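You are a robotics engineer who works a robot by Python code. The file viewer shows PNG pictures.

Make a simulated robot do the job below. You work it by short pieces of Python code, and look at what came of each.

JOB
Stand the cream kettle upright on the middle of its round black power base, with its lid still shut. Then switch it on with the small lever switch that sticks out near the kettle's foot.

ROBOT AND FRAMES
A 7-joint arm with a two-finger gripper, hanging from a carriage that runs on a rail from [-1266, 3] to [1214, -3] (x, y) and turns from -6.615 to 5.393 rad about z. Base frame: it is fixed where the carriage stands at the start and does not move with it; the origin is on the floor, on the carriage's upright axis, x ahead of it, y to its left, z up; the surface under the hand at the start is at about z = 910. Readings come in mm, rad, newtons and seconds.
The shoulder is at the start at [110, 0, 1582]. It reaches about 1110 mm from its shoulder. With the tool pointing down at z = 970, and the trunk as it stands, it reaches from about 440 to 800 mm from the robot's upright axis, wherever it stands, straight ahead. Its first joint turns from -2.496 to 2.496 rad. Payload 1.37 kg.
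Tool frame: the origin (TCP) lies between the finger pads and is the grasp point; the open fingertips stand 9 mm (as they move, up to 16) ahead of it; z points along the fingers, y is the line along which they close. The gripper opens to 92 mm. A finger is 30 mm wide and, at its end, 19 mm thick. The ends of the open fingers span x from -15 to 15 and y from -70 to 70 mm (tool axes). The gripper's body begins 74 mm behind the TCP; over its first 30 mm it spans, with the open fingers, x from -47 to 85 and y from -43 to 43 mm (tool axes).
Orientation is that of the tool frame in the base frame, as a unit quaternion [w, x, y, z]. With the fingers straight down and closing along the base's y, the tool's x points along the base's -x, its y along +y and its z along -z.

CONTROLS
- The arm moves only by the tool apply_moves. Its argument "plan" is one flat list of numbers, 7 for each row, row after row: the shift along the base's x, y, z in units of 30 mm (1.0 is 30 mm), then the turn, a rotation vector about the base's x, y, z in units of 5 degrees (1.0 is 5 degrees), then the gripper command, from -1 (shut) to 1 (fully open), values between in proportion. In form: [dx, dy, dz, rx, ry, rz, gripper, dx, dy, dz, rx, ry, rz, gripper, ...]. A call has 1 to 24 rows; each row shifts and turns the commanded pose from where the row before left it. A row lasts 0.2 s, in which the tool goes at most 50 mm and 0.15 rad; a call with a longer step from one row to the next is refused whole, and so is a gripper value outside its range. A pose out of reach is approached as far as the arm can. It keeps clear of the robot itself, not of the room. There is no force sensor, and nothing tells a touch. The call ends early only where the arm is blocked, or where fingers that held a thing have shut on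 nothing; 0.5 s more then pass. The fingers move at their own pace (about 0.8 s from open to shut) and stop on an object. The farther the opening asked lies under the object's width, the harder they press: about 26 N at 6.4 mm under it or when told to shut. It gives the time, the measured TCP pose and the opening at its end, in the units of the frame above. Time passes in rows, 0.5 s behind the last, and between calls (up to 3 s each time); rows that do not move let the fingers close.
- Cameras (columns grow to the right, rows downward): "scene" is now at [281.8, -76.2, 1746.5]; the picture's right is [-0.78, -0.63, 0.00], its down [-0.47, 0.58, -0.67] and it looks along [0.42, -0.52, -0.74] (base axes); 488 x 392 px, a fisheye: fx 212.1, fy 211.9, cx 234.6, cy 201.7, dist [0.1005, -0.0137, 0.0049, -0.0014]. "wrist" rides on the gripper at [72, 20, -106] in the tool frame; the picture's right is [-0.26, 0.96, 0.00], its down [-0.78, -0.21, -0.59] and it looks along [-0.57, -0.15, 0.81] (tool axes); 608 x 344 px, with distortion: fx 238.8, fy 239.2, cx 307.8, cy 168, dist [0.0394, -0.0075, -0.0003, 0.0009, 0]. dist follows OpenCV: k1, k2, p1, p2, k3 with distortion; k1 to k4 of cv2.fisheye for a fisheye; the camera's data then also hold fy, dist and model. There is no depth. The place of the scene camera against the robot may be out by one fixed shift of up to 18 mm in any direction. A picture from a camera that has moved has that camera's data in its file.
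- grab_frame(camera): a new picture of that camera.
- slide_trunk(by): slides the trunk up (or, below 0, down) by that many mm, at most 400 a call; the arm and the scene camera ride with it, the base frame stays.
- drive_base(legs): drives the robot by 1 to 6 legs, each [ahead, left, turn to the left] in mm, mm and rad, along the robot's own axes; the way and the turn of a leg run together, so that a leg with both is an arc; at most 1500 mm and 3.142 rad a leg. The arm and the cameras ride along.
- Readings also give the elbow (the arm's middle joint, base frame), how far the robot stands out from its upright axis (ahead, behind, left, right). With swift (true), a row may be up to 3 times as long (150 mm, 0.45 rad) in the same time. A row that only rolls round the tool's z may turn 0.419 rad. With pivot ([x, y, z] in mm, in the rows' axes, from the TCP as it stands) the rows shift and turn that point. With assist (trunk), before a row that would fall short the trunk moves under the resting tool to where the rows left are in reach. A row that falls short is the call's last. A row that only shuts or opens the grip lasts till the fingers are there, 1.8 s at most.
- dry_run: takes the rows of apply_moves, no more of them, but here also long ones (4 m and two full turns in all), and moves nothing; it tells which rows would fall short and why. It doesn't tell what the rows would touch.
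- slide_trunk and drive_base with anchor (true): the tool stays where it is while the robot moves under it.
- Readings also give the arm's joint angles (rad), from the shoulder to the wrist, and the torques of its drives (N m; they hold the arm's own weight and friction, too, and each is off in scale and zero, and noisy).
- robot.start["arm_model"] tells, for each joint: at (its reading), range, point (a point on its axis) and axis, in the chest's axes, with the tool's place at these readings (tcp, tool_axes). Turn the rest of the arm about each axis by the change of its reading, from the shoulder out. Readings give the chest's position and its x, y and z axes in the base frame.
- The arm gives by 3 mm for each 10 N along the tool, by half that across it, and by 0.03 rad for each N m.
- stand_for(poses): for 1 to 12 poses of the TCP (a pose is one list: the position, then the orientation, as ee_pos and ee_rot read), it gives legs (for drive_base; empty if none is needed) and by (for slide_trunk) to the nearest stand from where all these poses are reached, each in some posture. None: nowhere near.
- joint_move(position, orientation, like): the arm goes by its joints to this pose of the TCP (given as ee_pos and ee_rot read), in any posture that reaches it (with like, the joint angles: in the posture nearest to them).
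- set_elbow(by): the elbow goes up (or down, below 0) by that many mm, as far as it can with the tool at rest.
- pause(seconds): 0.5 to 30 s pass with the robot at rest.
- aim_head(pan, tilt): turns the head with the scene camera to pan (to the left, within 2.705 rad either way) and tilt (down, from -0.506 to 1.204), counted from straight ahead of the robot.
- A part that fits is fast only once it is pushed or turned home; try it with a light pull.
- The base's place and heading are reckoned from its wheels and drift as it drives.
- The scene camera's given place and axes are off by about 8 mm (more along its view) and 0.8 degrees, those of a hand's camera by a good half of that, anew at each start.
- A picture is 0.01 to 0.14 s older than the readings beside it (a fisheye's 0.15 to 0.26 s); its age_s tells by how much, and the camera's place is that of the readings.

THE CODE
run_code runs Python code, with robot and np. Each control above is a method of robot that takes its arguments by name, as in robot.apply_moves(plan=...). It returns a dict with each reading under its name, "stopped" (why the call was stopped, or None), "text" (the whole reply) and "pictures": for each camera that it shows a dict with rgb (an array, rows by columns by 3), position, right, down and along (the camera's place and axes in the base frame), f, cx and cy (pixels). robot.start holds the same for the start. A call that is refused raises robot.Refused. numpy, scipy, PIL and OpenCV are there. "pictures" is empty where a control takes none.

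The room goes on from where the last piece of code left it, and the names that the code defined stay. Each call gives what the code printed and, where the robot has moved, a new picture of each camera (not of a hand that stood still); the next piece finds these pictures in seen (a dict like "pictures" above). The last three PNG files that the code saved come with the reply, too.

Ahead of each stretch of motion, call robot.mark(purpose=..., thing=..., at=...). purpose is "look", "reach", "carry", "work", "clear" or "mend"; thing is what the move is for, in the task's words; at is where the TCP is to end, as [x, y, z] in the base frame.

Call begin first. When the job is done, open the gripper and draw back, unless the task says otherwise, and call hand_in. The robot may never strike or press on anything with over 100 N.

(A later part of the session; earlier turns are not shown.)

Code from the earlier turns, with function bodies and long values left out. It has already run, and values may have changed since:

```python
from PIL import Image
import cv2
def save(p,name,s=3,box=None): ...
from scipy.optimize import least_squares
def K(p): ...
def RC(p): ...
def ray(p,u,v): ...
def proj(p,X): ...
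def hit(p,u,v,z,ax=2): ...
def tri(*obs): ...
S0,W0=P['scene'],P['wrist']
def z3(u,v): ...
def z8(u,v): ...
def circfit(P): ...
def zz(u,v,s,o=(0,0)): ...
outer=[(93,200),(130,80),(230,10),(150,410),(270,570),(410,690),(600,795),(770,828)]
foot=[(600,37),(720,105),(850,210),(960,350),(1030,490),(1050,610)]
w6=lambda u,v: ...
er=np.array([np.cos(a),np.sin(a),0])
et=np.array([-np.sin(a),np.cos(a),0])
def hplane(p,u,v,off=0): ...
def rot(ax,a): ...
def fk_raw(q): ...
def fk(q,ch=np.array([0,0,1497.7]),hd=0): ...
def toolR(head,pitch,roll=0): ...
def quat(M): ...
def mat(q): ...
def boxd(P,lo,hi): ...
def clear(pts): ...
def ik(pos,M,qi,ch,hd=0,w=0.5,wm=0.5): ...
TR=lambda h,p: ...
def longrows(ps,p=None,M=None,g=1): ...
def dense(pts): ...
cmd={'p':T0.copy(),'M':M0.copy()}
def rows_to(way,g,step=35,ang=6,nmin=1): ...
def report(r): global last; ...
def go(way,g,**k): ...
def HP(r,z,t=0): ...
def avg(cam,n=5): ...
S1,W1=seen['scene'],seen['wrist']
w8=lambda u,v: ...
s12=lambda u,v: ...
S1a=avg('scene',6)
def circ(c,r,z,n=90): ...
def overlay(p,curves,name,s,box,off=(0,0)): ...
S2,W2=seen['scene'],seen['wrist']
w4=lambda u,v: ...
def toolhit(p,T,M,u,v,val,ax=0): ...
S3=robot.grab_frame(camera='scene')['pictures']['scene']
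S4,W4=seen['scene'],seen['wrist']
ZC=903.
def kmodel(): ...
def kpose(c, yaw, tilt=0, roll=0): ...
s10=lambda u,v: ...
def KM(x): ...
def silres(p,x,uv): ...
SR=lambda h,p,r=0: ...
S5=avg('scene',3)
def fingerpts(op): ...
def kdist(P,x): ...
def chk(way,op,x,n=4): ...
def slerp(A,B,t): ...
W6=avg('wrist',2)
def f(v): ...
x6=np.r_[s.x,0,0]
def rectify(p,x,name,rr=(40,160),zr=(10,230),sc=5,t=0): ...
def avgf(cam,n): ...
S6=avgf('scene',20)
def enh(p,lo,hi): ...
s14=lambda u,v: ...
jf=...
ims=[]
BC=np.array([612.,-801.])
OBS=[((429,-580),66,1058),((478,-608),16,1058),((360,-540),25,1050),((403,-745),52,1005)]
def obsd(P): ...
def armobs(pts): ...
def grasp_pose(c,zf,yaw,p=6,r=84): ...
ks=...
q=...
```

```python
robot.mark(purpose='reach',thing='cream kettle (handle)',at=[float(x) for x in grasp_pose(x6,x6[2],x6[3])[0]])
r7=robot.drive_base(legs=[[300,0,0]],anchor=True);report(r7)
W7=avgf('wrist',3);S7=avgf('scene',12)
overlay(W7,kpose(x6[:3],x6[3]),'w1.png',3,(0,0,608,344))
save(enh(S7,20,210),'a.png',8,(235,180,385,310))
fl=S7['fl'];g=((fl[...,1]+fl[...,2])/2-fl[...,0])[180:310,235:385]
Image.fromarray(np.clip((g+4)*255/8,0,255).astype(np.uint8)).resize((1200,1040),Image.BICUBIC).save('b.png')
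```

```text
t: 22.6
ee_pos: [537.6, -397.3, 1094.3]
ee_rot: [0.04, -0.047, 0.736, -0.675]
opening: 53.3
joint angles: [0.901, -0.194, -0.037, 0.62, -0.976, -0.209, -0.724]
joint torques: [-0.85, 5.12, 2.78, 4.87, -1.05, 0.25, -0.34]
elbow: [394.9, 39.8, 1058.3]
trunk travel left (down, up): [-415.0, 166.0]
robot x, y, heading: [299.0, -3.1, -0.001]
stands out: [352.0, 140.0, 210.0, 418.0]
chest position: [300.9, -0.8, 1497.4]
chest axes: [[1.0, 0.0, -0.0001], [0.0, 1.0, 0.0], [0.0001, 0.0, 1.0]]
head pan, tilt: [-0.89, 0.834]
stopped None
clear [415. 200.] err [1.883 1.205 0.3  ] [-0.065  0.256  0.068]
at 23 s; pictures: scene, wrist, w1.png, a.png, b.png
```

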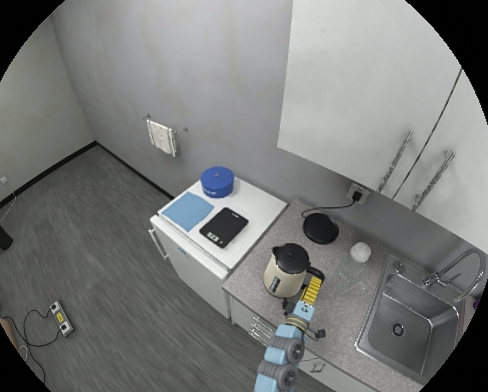

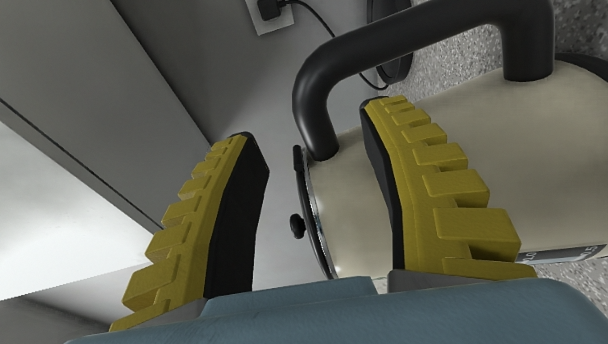

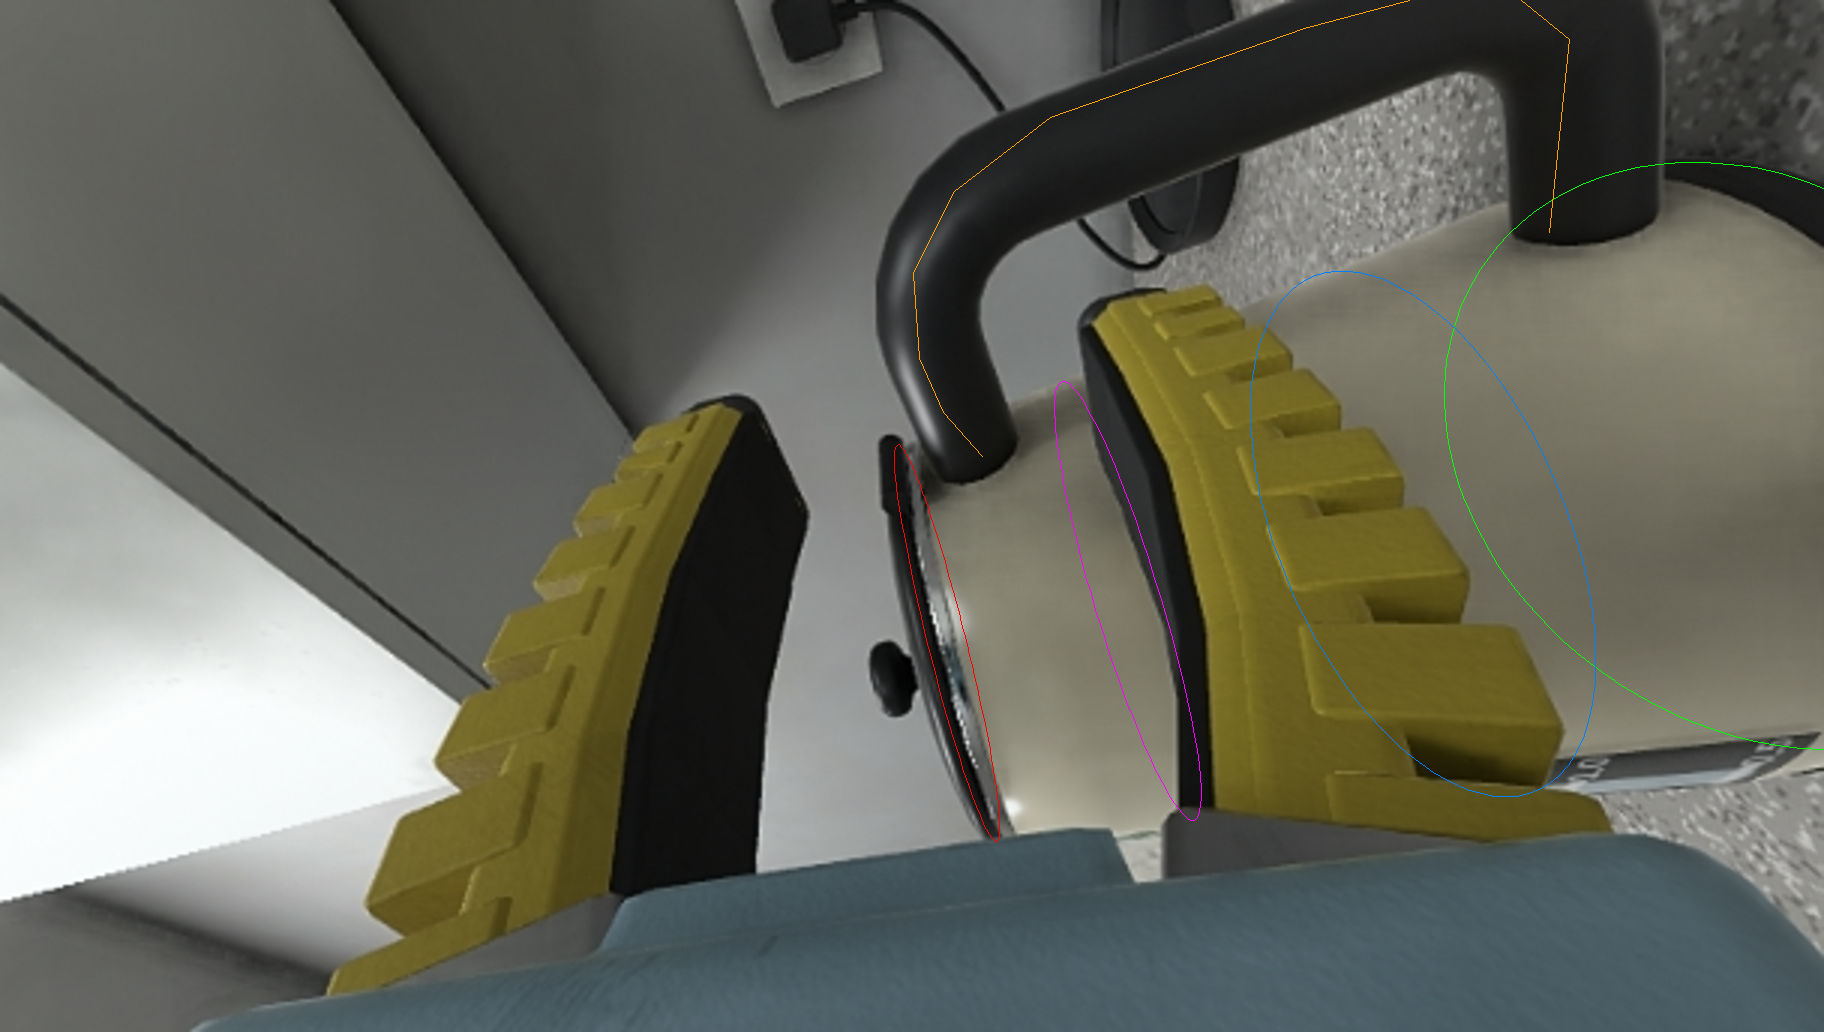

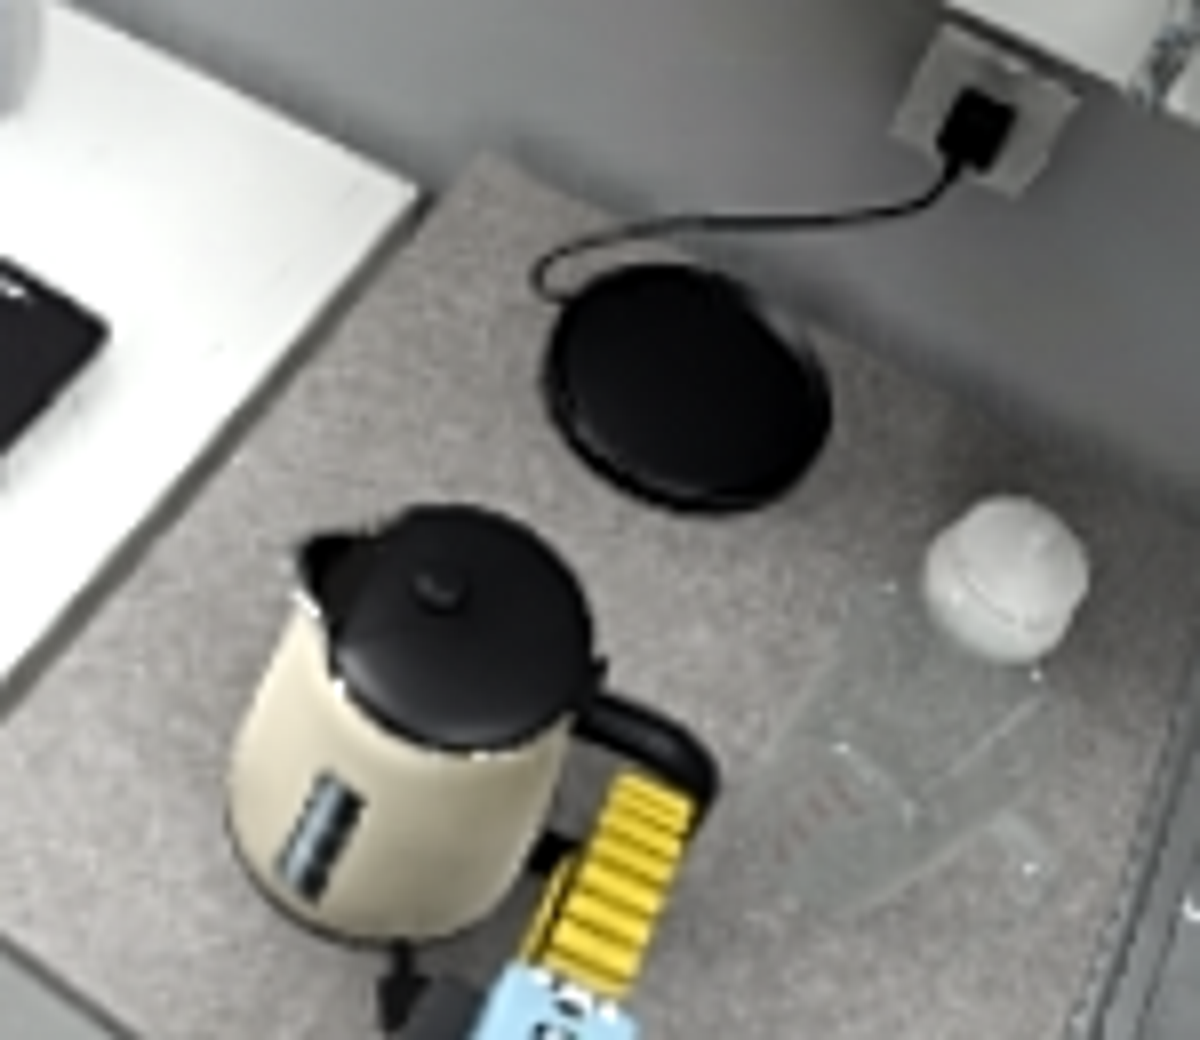

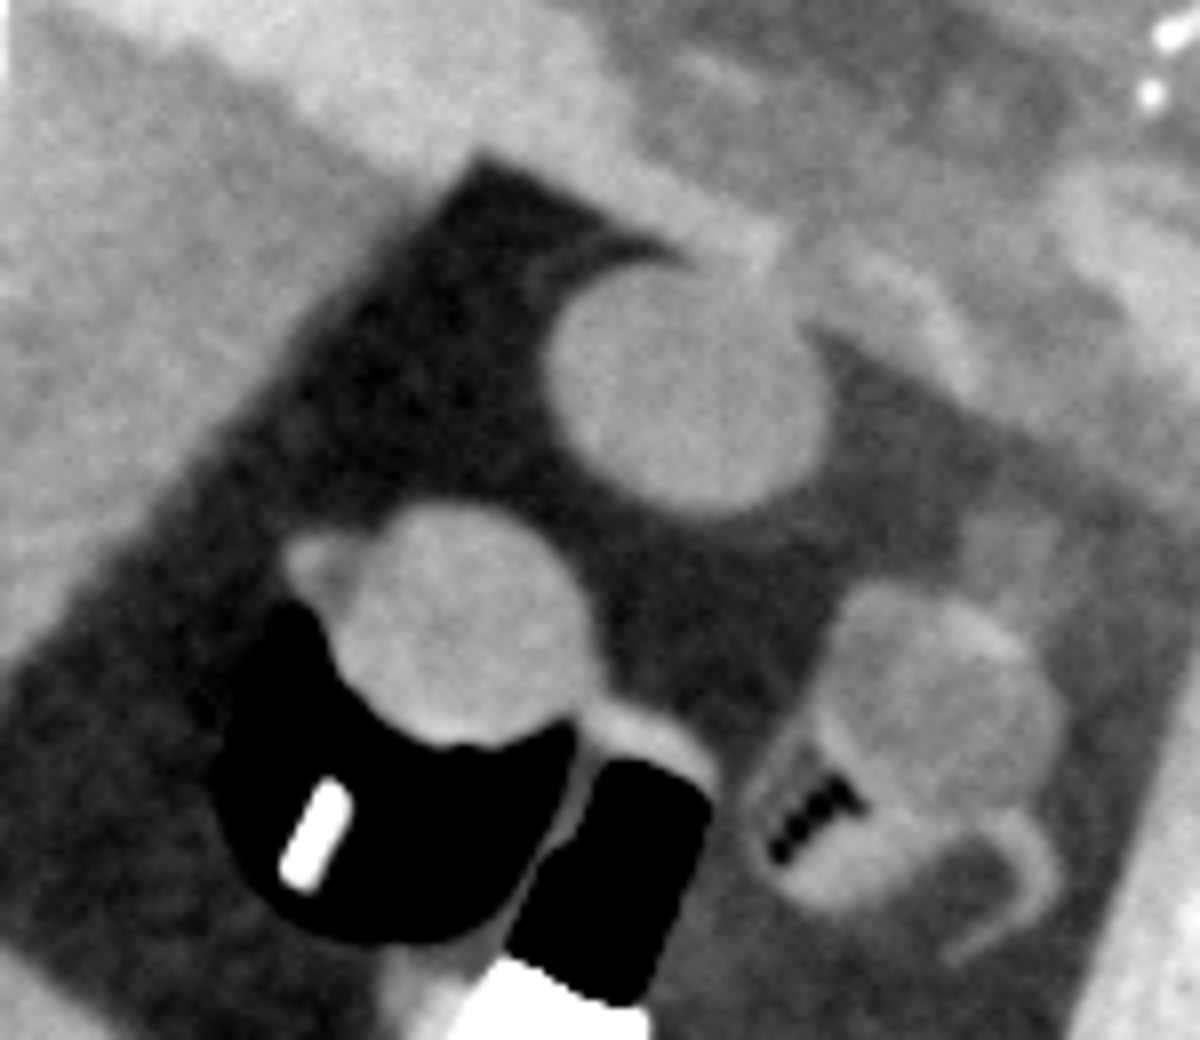

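```python
s8=lambda u,v: np.array(zz(u,v,8,(235,180)))+[0,.6]
for z in (1020,1040,1060,1080): print(z,circfit([hit(S7,*s8(*q),z) for q in [(815,700),(850,770),(920,815),(1015,805),(1065,720),(1030,645),(950,595)]]),hit(S7,*s8(858,582),z))
print('foot',circfit([hit(S7,*s8(*q),ZC) for q in [(745,800),(750,855),(785,895),(830,912),(875,902)]]))
print('wall corner',tri((S7,*s8(482,150)),(W1,*w8(378,1018))))
# base: circles seen in wrist views
data=[(W0,'foot',[zz(u,v,7) for u,v in foot]),(W0,'top',[zz(u,v,7) for u,v in outer]),(W0,'in',[zz(u,v,7) for u,v in [(183,240),(880,770),(780,785),(600,745),(430,640),(300,510),(215,370)]]),
(W1,'foot',[w8(*q) for q in [(20,0),(160,95),(300,215),(410,345),(460,440)]]),(W1,'top',[w8(*q) for q in [(463,600),(430,675),(330,735),(170,768),(10,775),(20,168),(200,287),(330,392)]]),(W1,'in',[w8(*q) for q in [(10,697),(180,675),(300,628),(348,550)]]),
(W6,'foot',[z3(*q) for q in [(1240,170),(1228,222),(1236,15)]]),(W6,'top',[z3(*q) for q in [(1102,40),(1104,5),(1133,215),(1155,245)]])]
def fb(v,data=data):
    o=[]
    for p,k,uv in data:
        r,z={'foot':(v[2],v[3]),'top':(v[4],v[5]),'in':(v[6],v[7])}[k]
        o+=[np.linalg.norm(hit(p,*q,z)[:2]-v[:2])-r for q in uv]
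    return np.r_[o,(v[3]-903)*.3]
s=least_squares(fb,[612,-801,96,903,93,922,83,915]);vb=s.x;print(vb,s.fun.round(1))
```

```text
1020 (array([ 422.688, -607.671]), np.float64(65.63107208101005), np.float64(2.327610986852836)) [ 484.833 -644.922 1020.   ]
1040 (array([ 427.087, -593.069]), np.float64(63.824795155704116), np.float64(2.2635512376619213)) [ 487.521 -629.295 1040.   ]
1060 (array([ 431.485, -578.467]), np.float64(62.01851823040127), np.float64(2.1994914884709864)) [ 490.209 -613.667 1060.   ]
1080 (array([ 435.883, -563.864]), np.float64(60.21224130508827), np.float64(2.1354317392800923)) [ 492.897 -598.04  1080.   ]
foot (array([ 424.999, -580.588]), np.float64(46.69644355428015), np.float64(0.32735851155693463))
wall corner (array([ 817.64 , -900.768,  903.338]), [2.5, 2.5])
[ 613.906 -799.498   94.149  899.347   95.172  919.883   83.587  914.306] [ 1.1 -0.1 -0.8 -2.7 -2.5 -1.9  1.6  1.3  0.7  1.9  0.7 -0.6 -0.5 -2.3
  1.2 -0.3 -1.2 -0.8 -1.6 -1.1 -0.1  0.8  1.2  0.9  0.7  1.6  0.8  1.3
  2.2  2.9  2.8 -1.6 -1.5 -1.   1.2  0.8  1.   0.9 -0.   2.2 -0.5 -1.
 -2.8 -0.9 -4.  -1.1]
at 23 s; pictures: none, as the robot has not moved
```

```python
x7=x6+[-.2,1,1.2,0,0,0]
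HCp=np.array([[r,0,z] for r,z in [(60,183),(96,185.5),(110,182),(121,174),(126,160),(131,70),(127,53),(115,46),(78,36)]])
HC=np.vstack([np.linspace(a,b,12) for a,b in zip(HCp[:-1],HCp[1:])])
Gp,GM=grasp_pose(x7,x7[2],x7[3],p=7,r=84.5)
c0=np.r_[x7[:2],0]
way=[(Gp-GM[:,2]*35+er*2,GM),(Gp,GM)]
chk(way,45,x7)
robot.mark(purpose='reach',thing='cream kettle (handle)',at=[float(x) for x in Gp])
r8=go(way,-0.08,step=14)
W8=avgf('wrist',2)
T8=np.array(r8['ee_pos']);print(KM(x7).T@(T8-x7[:3]))
overlay(W8,kpose(x7[:3],x7[3])[:4]+[HCp@KM(x7).T+x7[:3]],'w1.png',3,(0,0,608,344))
```

```text
[ 544. -416. 1092.] [  8.2  20.9   6.3 140.2]
[ 550. -451. 1088.] [  1.3  13.2   1.7 135.9]
t: 24.0
ee_pos: [552.7, -449.1, 1087.5]
ee_rot: [0.037, -0.05, 0.747, -0.662]
opening: 43.2
joint angles: [0.983, -0.143, 0.058, 0.595, -0.782, -0.246, -0.763]
joint torques: [-1.33, 6.74, 3.06, 4.05, -1.11, 0.22, -0.39]
elbow: [404.9, -20.6, 1047.5]
joints allow a turn about the tool's z of: [6.109, -2.967]
trunk travel left (down, up): [-415.0, 166.0]
robot x, y, heading: [299.0, -3.1, -0.001]
stands out: [352.0, 140.0, 172.0, 471.0]
chest position: [301.0, -0.7, 1497.4]
chest axes: [[1.0, 0.0, 0.0], [0.0, 1.0, 0.0001], [0.0, -0.0001, 1.0]]
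head pan, tilt: [-0.89, 0.834]
stopped None
clear [385. 196.] err [ 2.595  1.509 -0.133] [-0.132  0.614  0.265]
[ 81.743  -1.189 184.867]
at 24 s; pictures: scene, wrist, w1.png
```

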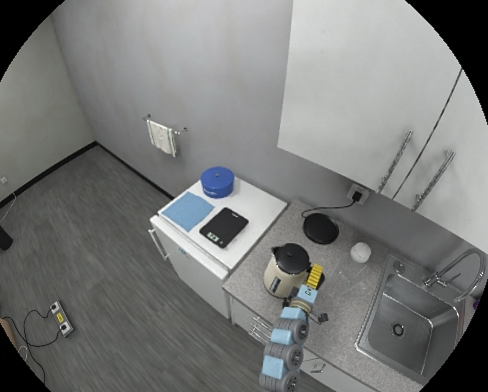

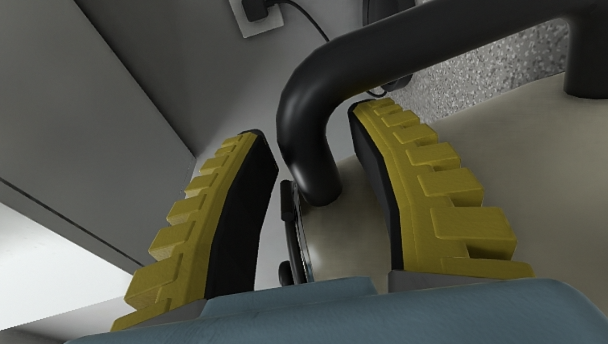

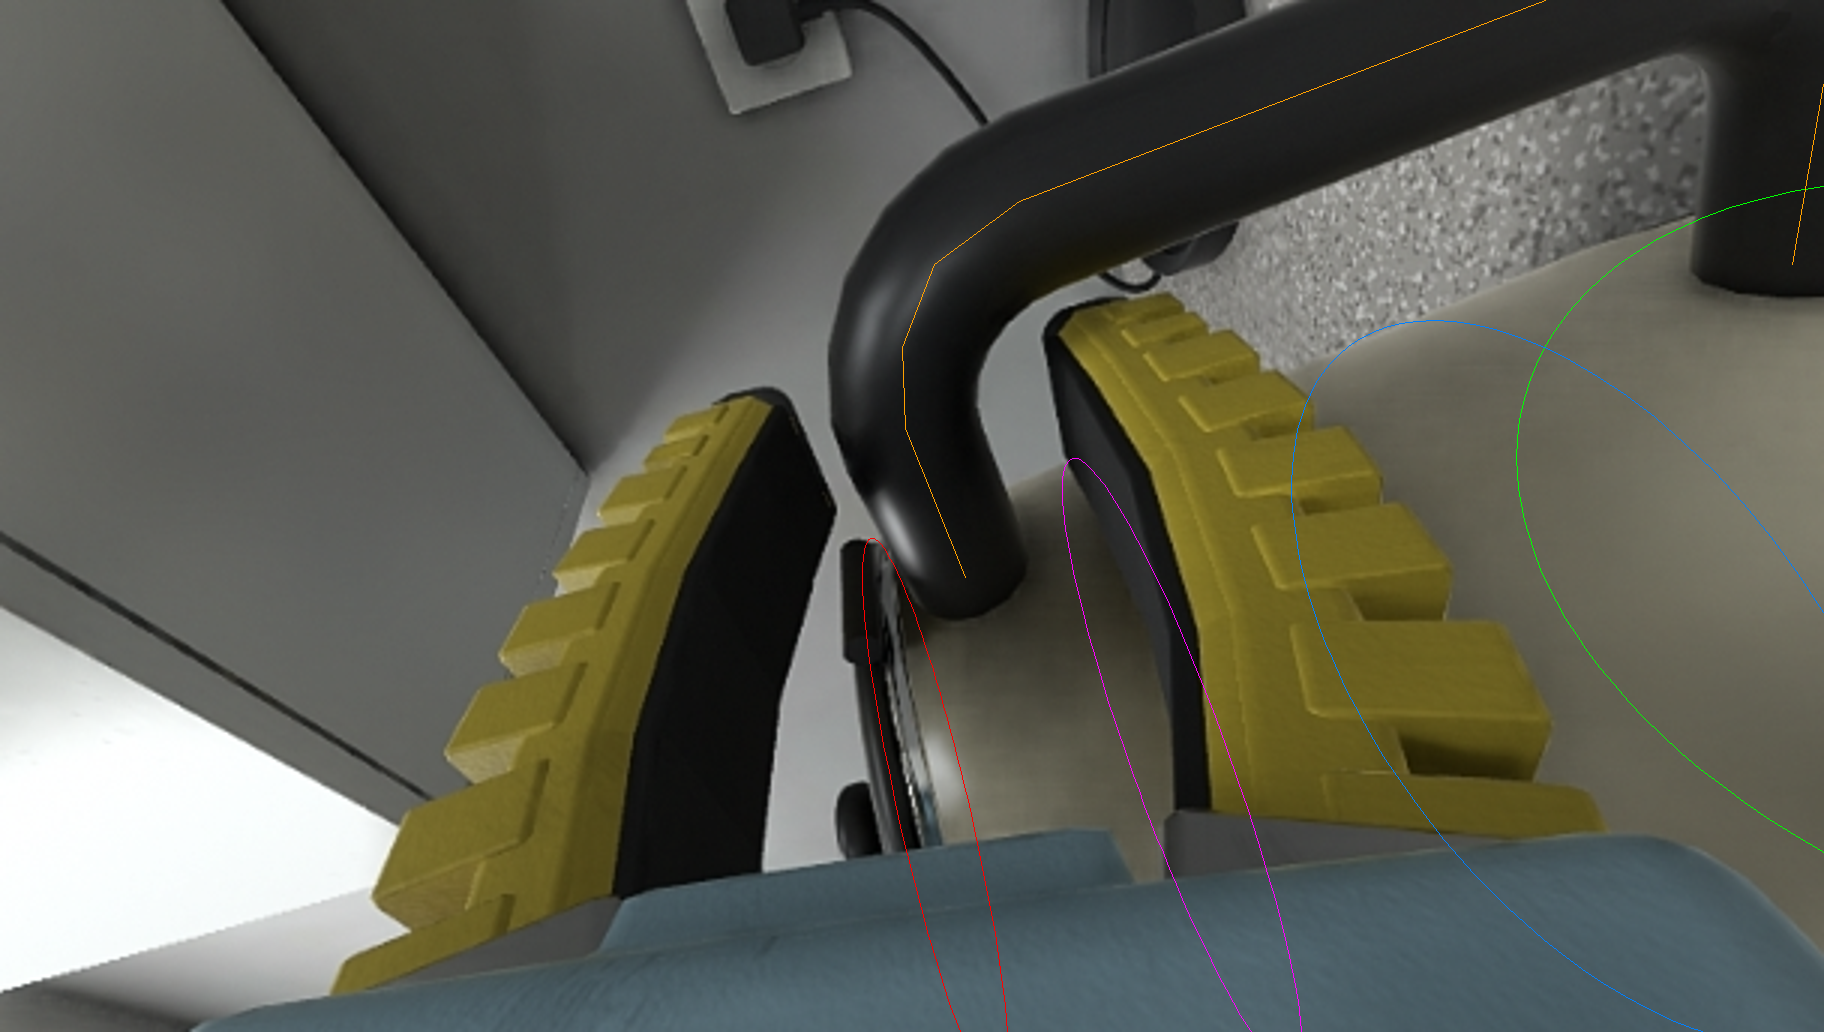

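```python
Gp2=Gp+er*2.2+et*.7+[0,0,.7]
out,p,M=rows_to([(Gp2,GM)],-0.25)
out+=[[0,0,0,0,0,0,-1],[0,0,0,0,0,0,-1]]
r9=robot.apply_moves(plan=[float(x) for row in out for x in row]);cmd.update(p=p,M=M);report(r9)
W9=avgf('wrist',2)
overlay(W9,kpose(x7[:3],x7[3])[:4]+[HCp@KM(x7).T+x7[:3]],'w1.png',3,(0,0,608,344))
```

```text
t: 24.8
ee_pos: [550.9, -450.2, 1090.4]
ee_rot: [0.04, -0.046, 0.746, -0.663]
opening: 17.8
joint angles: [0.991, -0.143, 0.059, 0.595, -0.773, -0.243, -0.759]
joint torques: [-1.66, 4.52, 2.96, -3.57, -0.53, -0.64, -0.5]
elbow: [399.4, -19.3, 1049.5]
joints allow a turn about the tool's z of: [6.109, -2.967]
trunk travel left (down, up): [-415.0, 166.0]
robot x, y, heading: [299.0, -3.1, -0.001]
stands out: [352.0, 140.0, 173.0, 470.0]
chest position: [300.9, -0.8, 1497.5]
chest axes: [[1.0, -0.0001, -0.0002], [0.0001, 1.0, 0.0], [0.0002, 0.0, 1.0]]
head pan, tilt: [-0.89, 0.834]
stopped None
clear [384. 197.] err [2.885 1.39  2.067] [-0.26   0.044  0.15 ]
at 25 s; pictures: scene, wrist, w1.png
```

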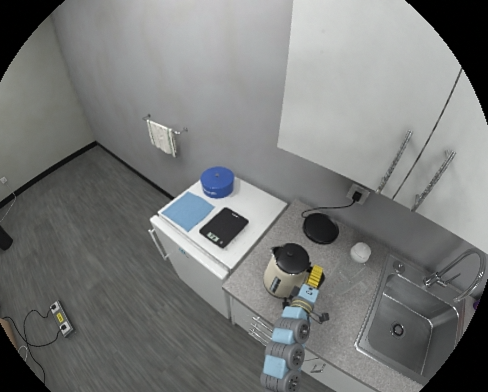

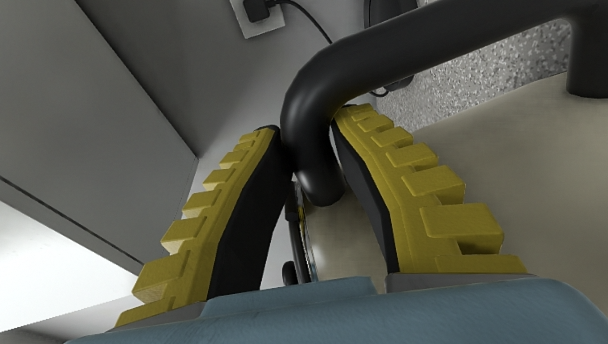

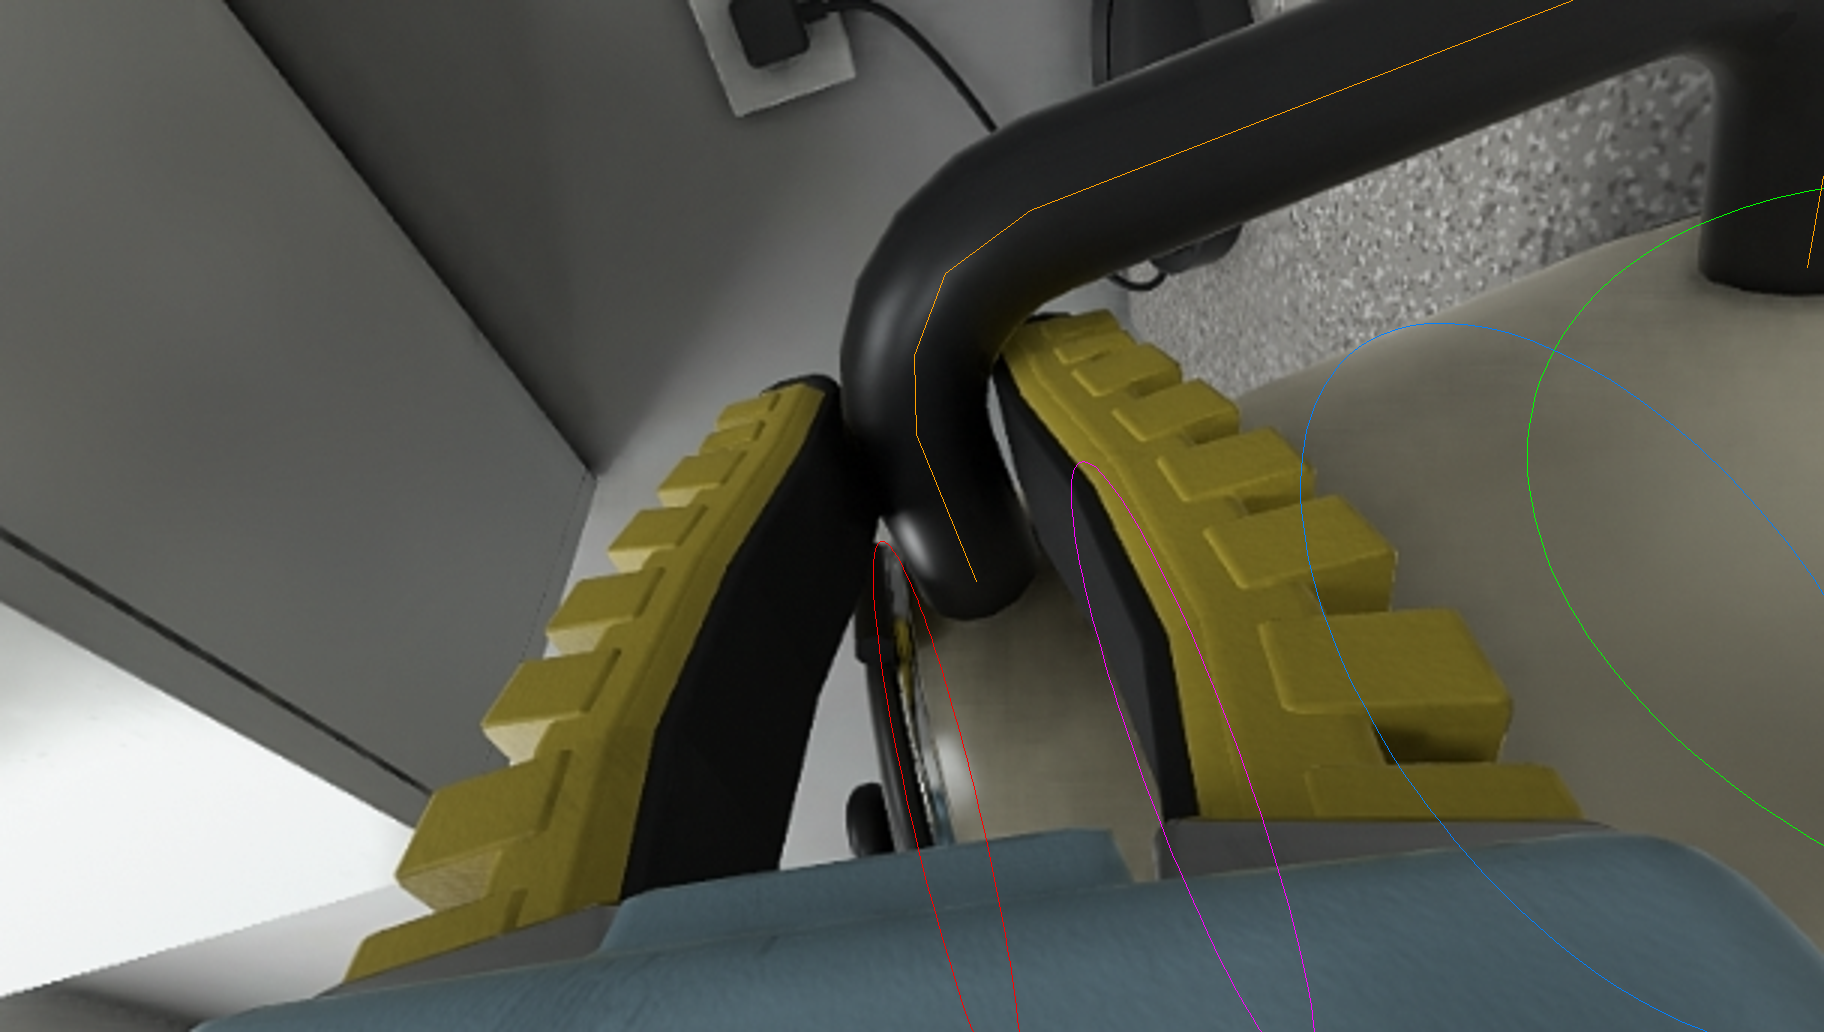

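```python
W9=seen['wrist']
robot.mark(purpose='carry',thing='cream kettle',at=[float(x) for x in grasp_pose(vb,915,175)[0]])
p0=cmd['p'].copy()
r10=go([(p0+[0,0,h],GM) for h in (3,10,20,31,40,45)],-1)
W10=avgf('wrist',2);S10=avgf('scene',4)
xx=x7+[0,0,45,0,0,0]
overlay(W10,kpose(xx[:3],xx[3])[:4]+[HCp@KM(xx).T+xx[:3]],'w1.png',3,(0,0,608,344))
overlay(S10,kpose(xx[:3],xx[3]),'s2.png',9,(245,215,355,330),off=(0,-.6))
```

```text
t: 27.6
ee_pos: [550.5, -450.7, 1134.2]
ee_rot: [0.038, -0.048, 0.748, -0.661]
opening: 18.5
joint angles: [1.026, -0.138, 0.143, 0.637, -0.611, -0.312, -0.819]
joint torques: [-1.23, 24.9, 4.5, 28.43, -3.02, 7.6, 0.12]
elbow: [390.0, -46.1, 1065.3]
joints allow a turn about the tool's z of: [5.585, -2.443]
trunk travel left (down, up): [-415.0, 166.0]
robot x, y, heading: [299.0, -3.1, -0.001]
stands out: [352.0, 140.0, 165.0, 471.0]
chest position: [300.8, -0.4, 1497.4]
chest axes: [[1.0, 0.0, -0.0003], [0.0, 1.0, 0.0005], [0.0003, -0.0005, 1.0]]
head pan, tilt: [-0.89, 0.834]
stopped None
clear [347. 242.] err [2.485 0.89  0.867] [0.043 0.387 0.169]
at 28 s; pictures: scene, wrist, w1.png, s2.png
```

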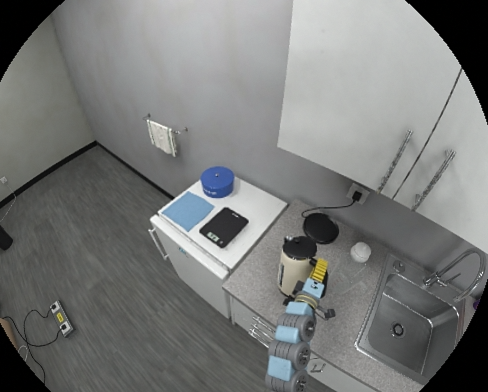

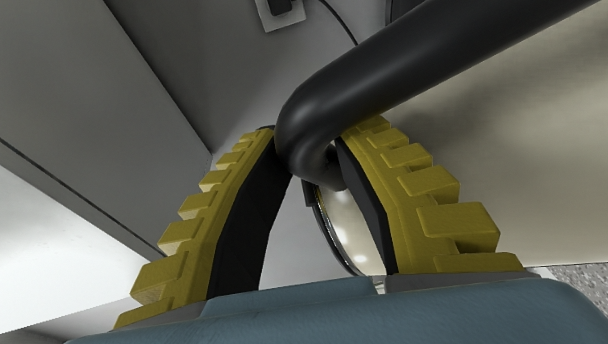

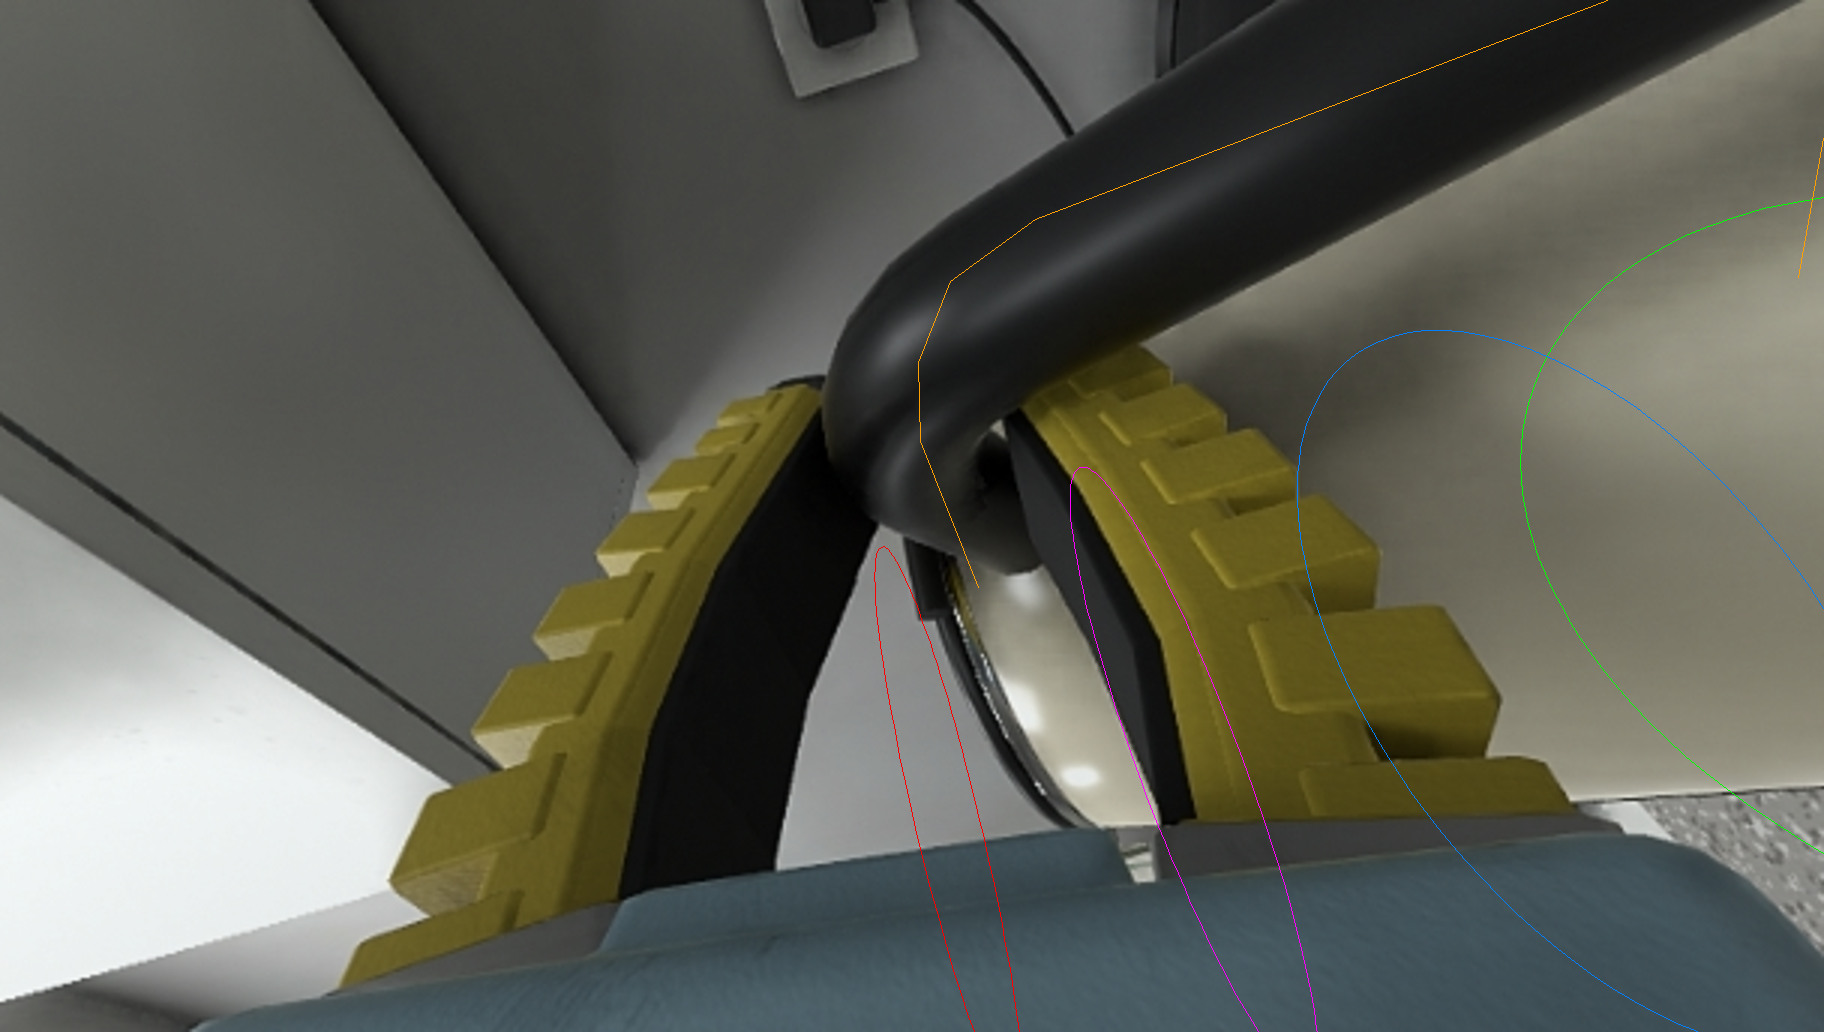

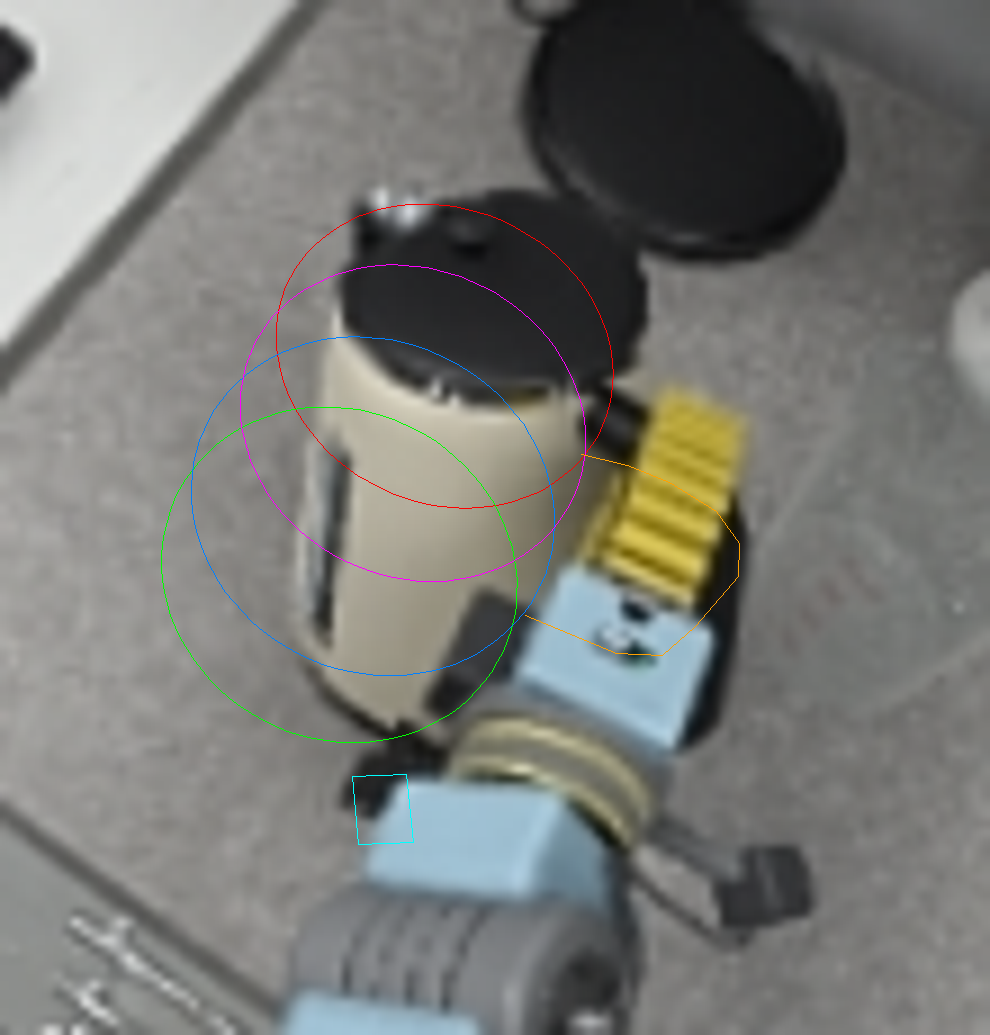

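```python
W10b=avgf('wrist',3);S10=avgf('scene',6)
print(np.abs(W10b['fl']-W10['fl']).mean())
def gam(p,g=.6):
    a=dict(p);a['rgb']=(255*(p.get('fl',p['rgb'])/255.)**g).astype(np.uint8);return a
save(gam(W10b),'w1.png',4,(250,0,608,300));save(gam(W9),'w2.png',4,(250,0,608,300));save(gam(S10,.8),'s2.png',12,(265,225,345,315))
def jac(q,ch,off=np.zeros(3)):
    J=[]
    for i in range(7):
        d=np.zeros(7);d[i]=1e-4;a,Ma=fk(q+d,ch);b,Mb=fk(q-d,ch);J.append((a[-1]+Ma@off-b[-1]-Mb@off)/2e-4/1000)
    return np.array(J)
print(jac(np.array(r10['joint angles']),np.array(r10['chest position']),np.array([-40,0,10.]))[:,2],np.array(r10['joint torques'])-r8['joint torques'])
```

```text
1.0155793128654969
[ 0.     1.487  0.14   2.043 -0.138  0.634  0.04 ] [ 0.1  18.16  1.44 24.38 -1.91  7.38  0.51]
at 28 s; pictures: w1.png, w2.png, s2.png
```

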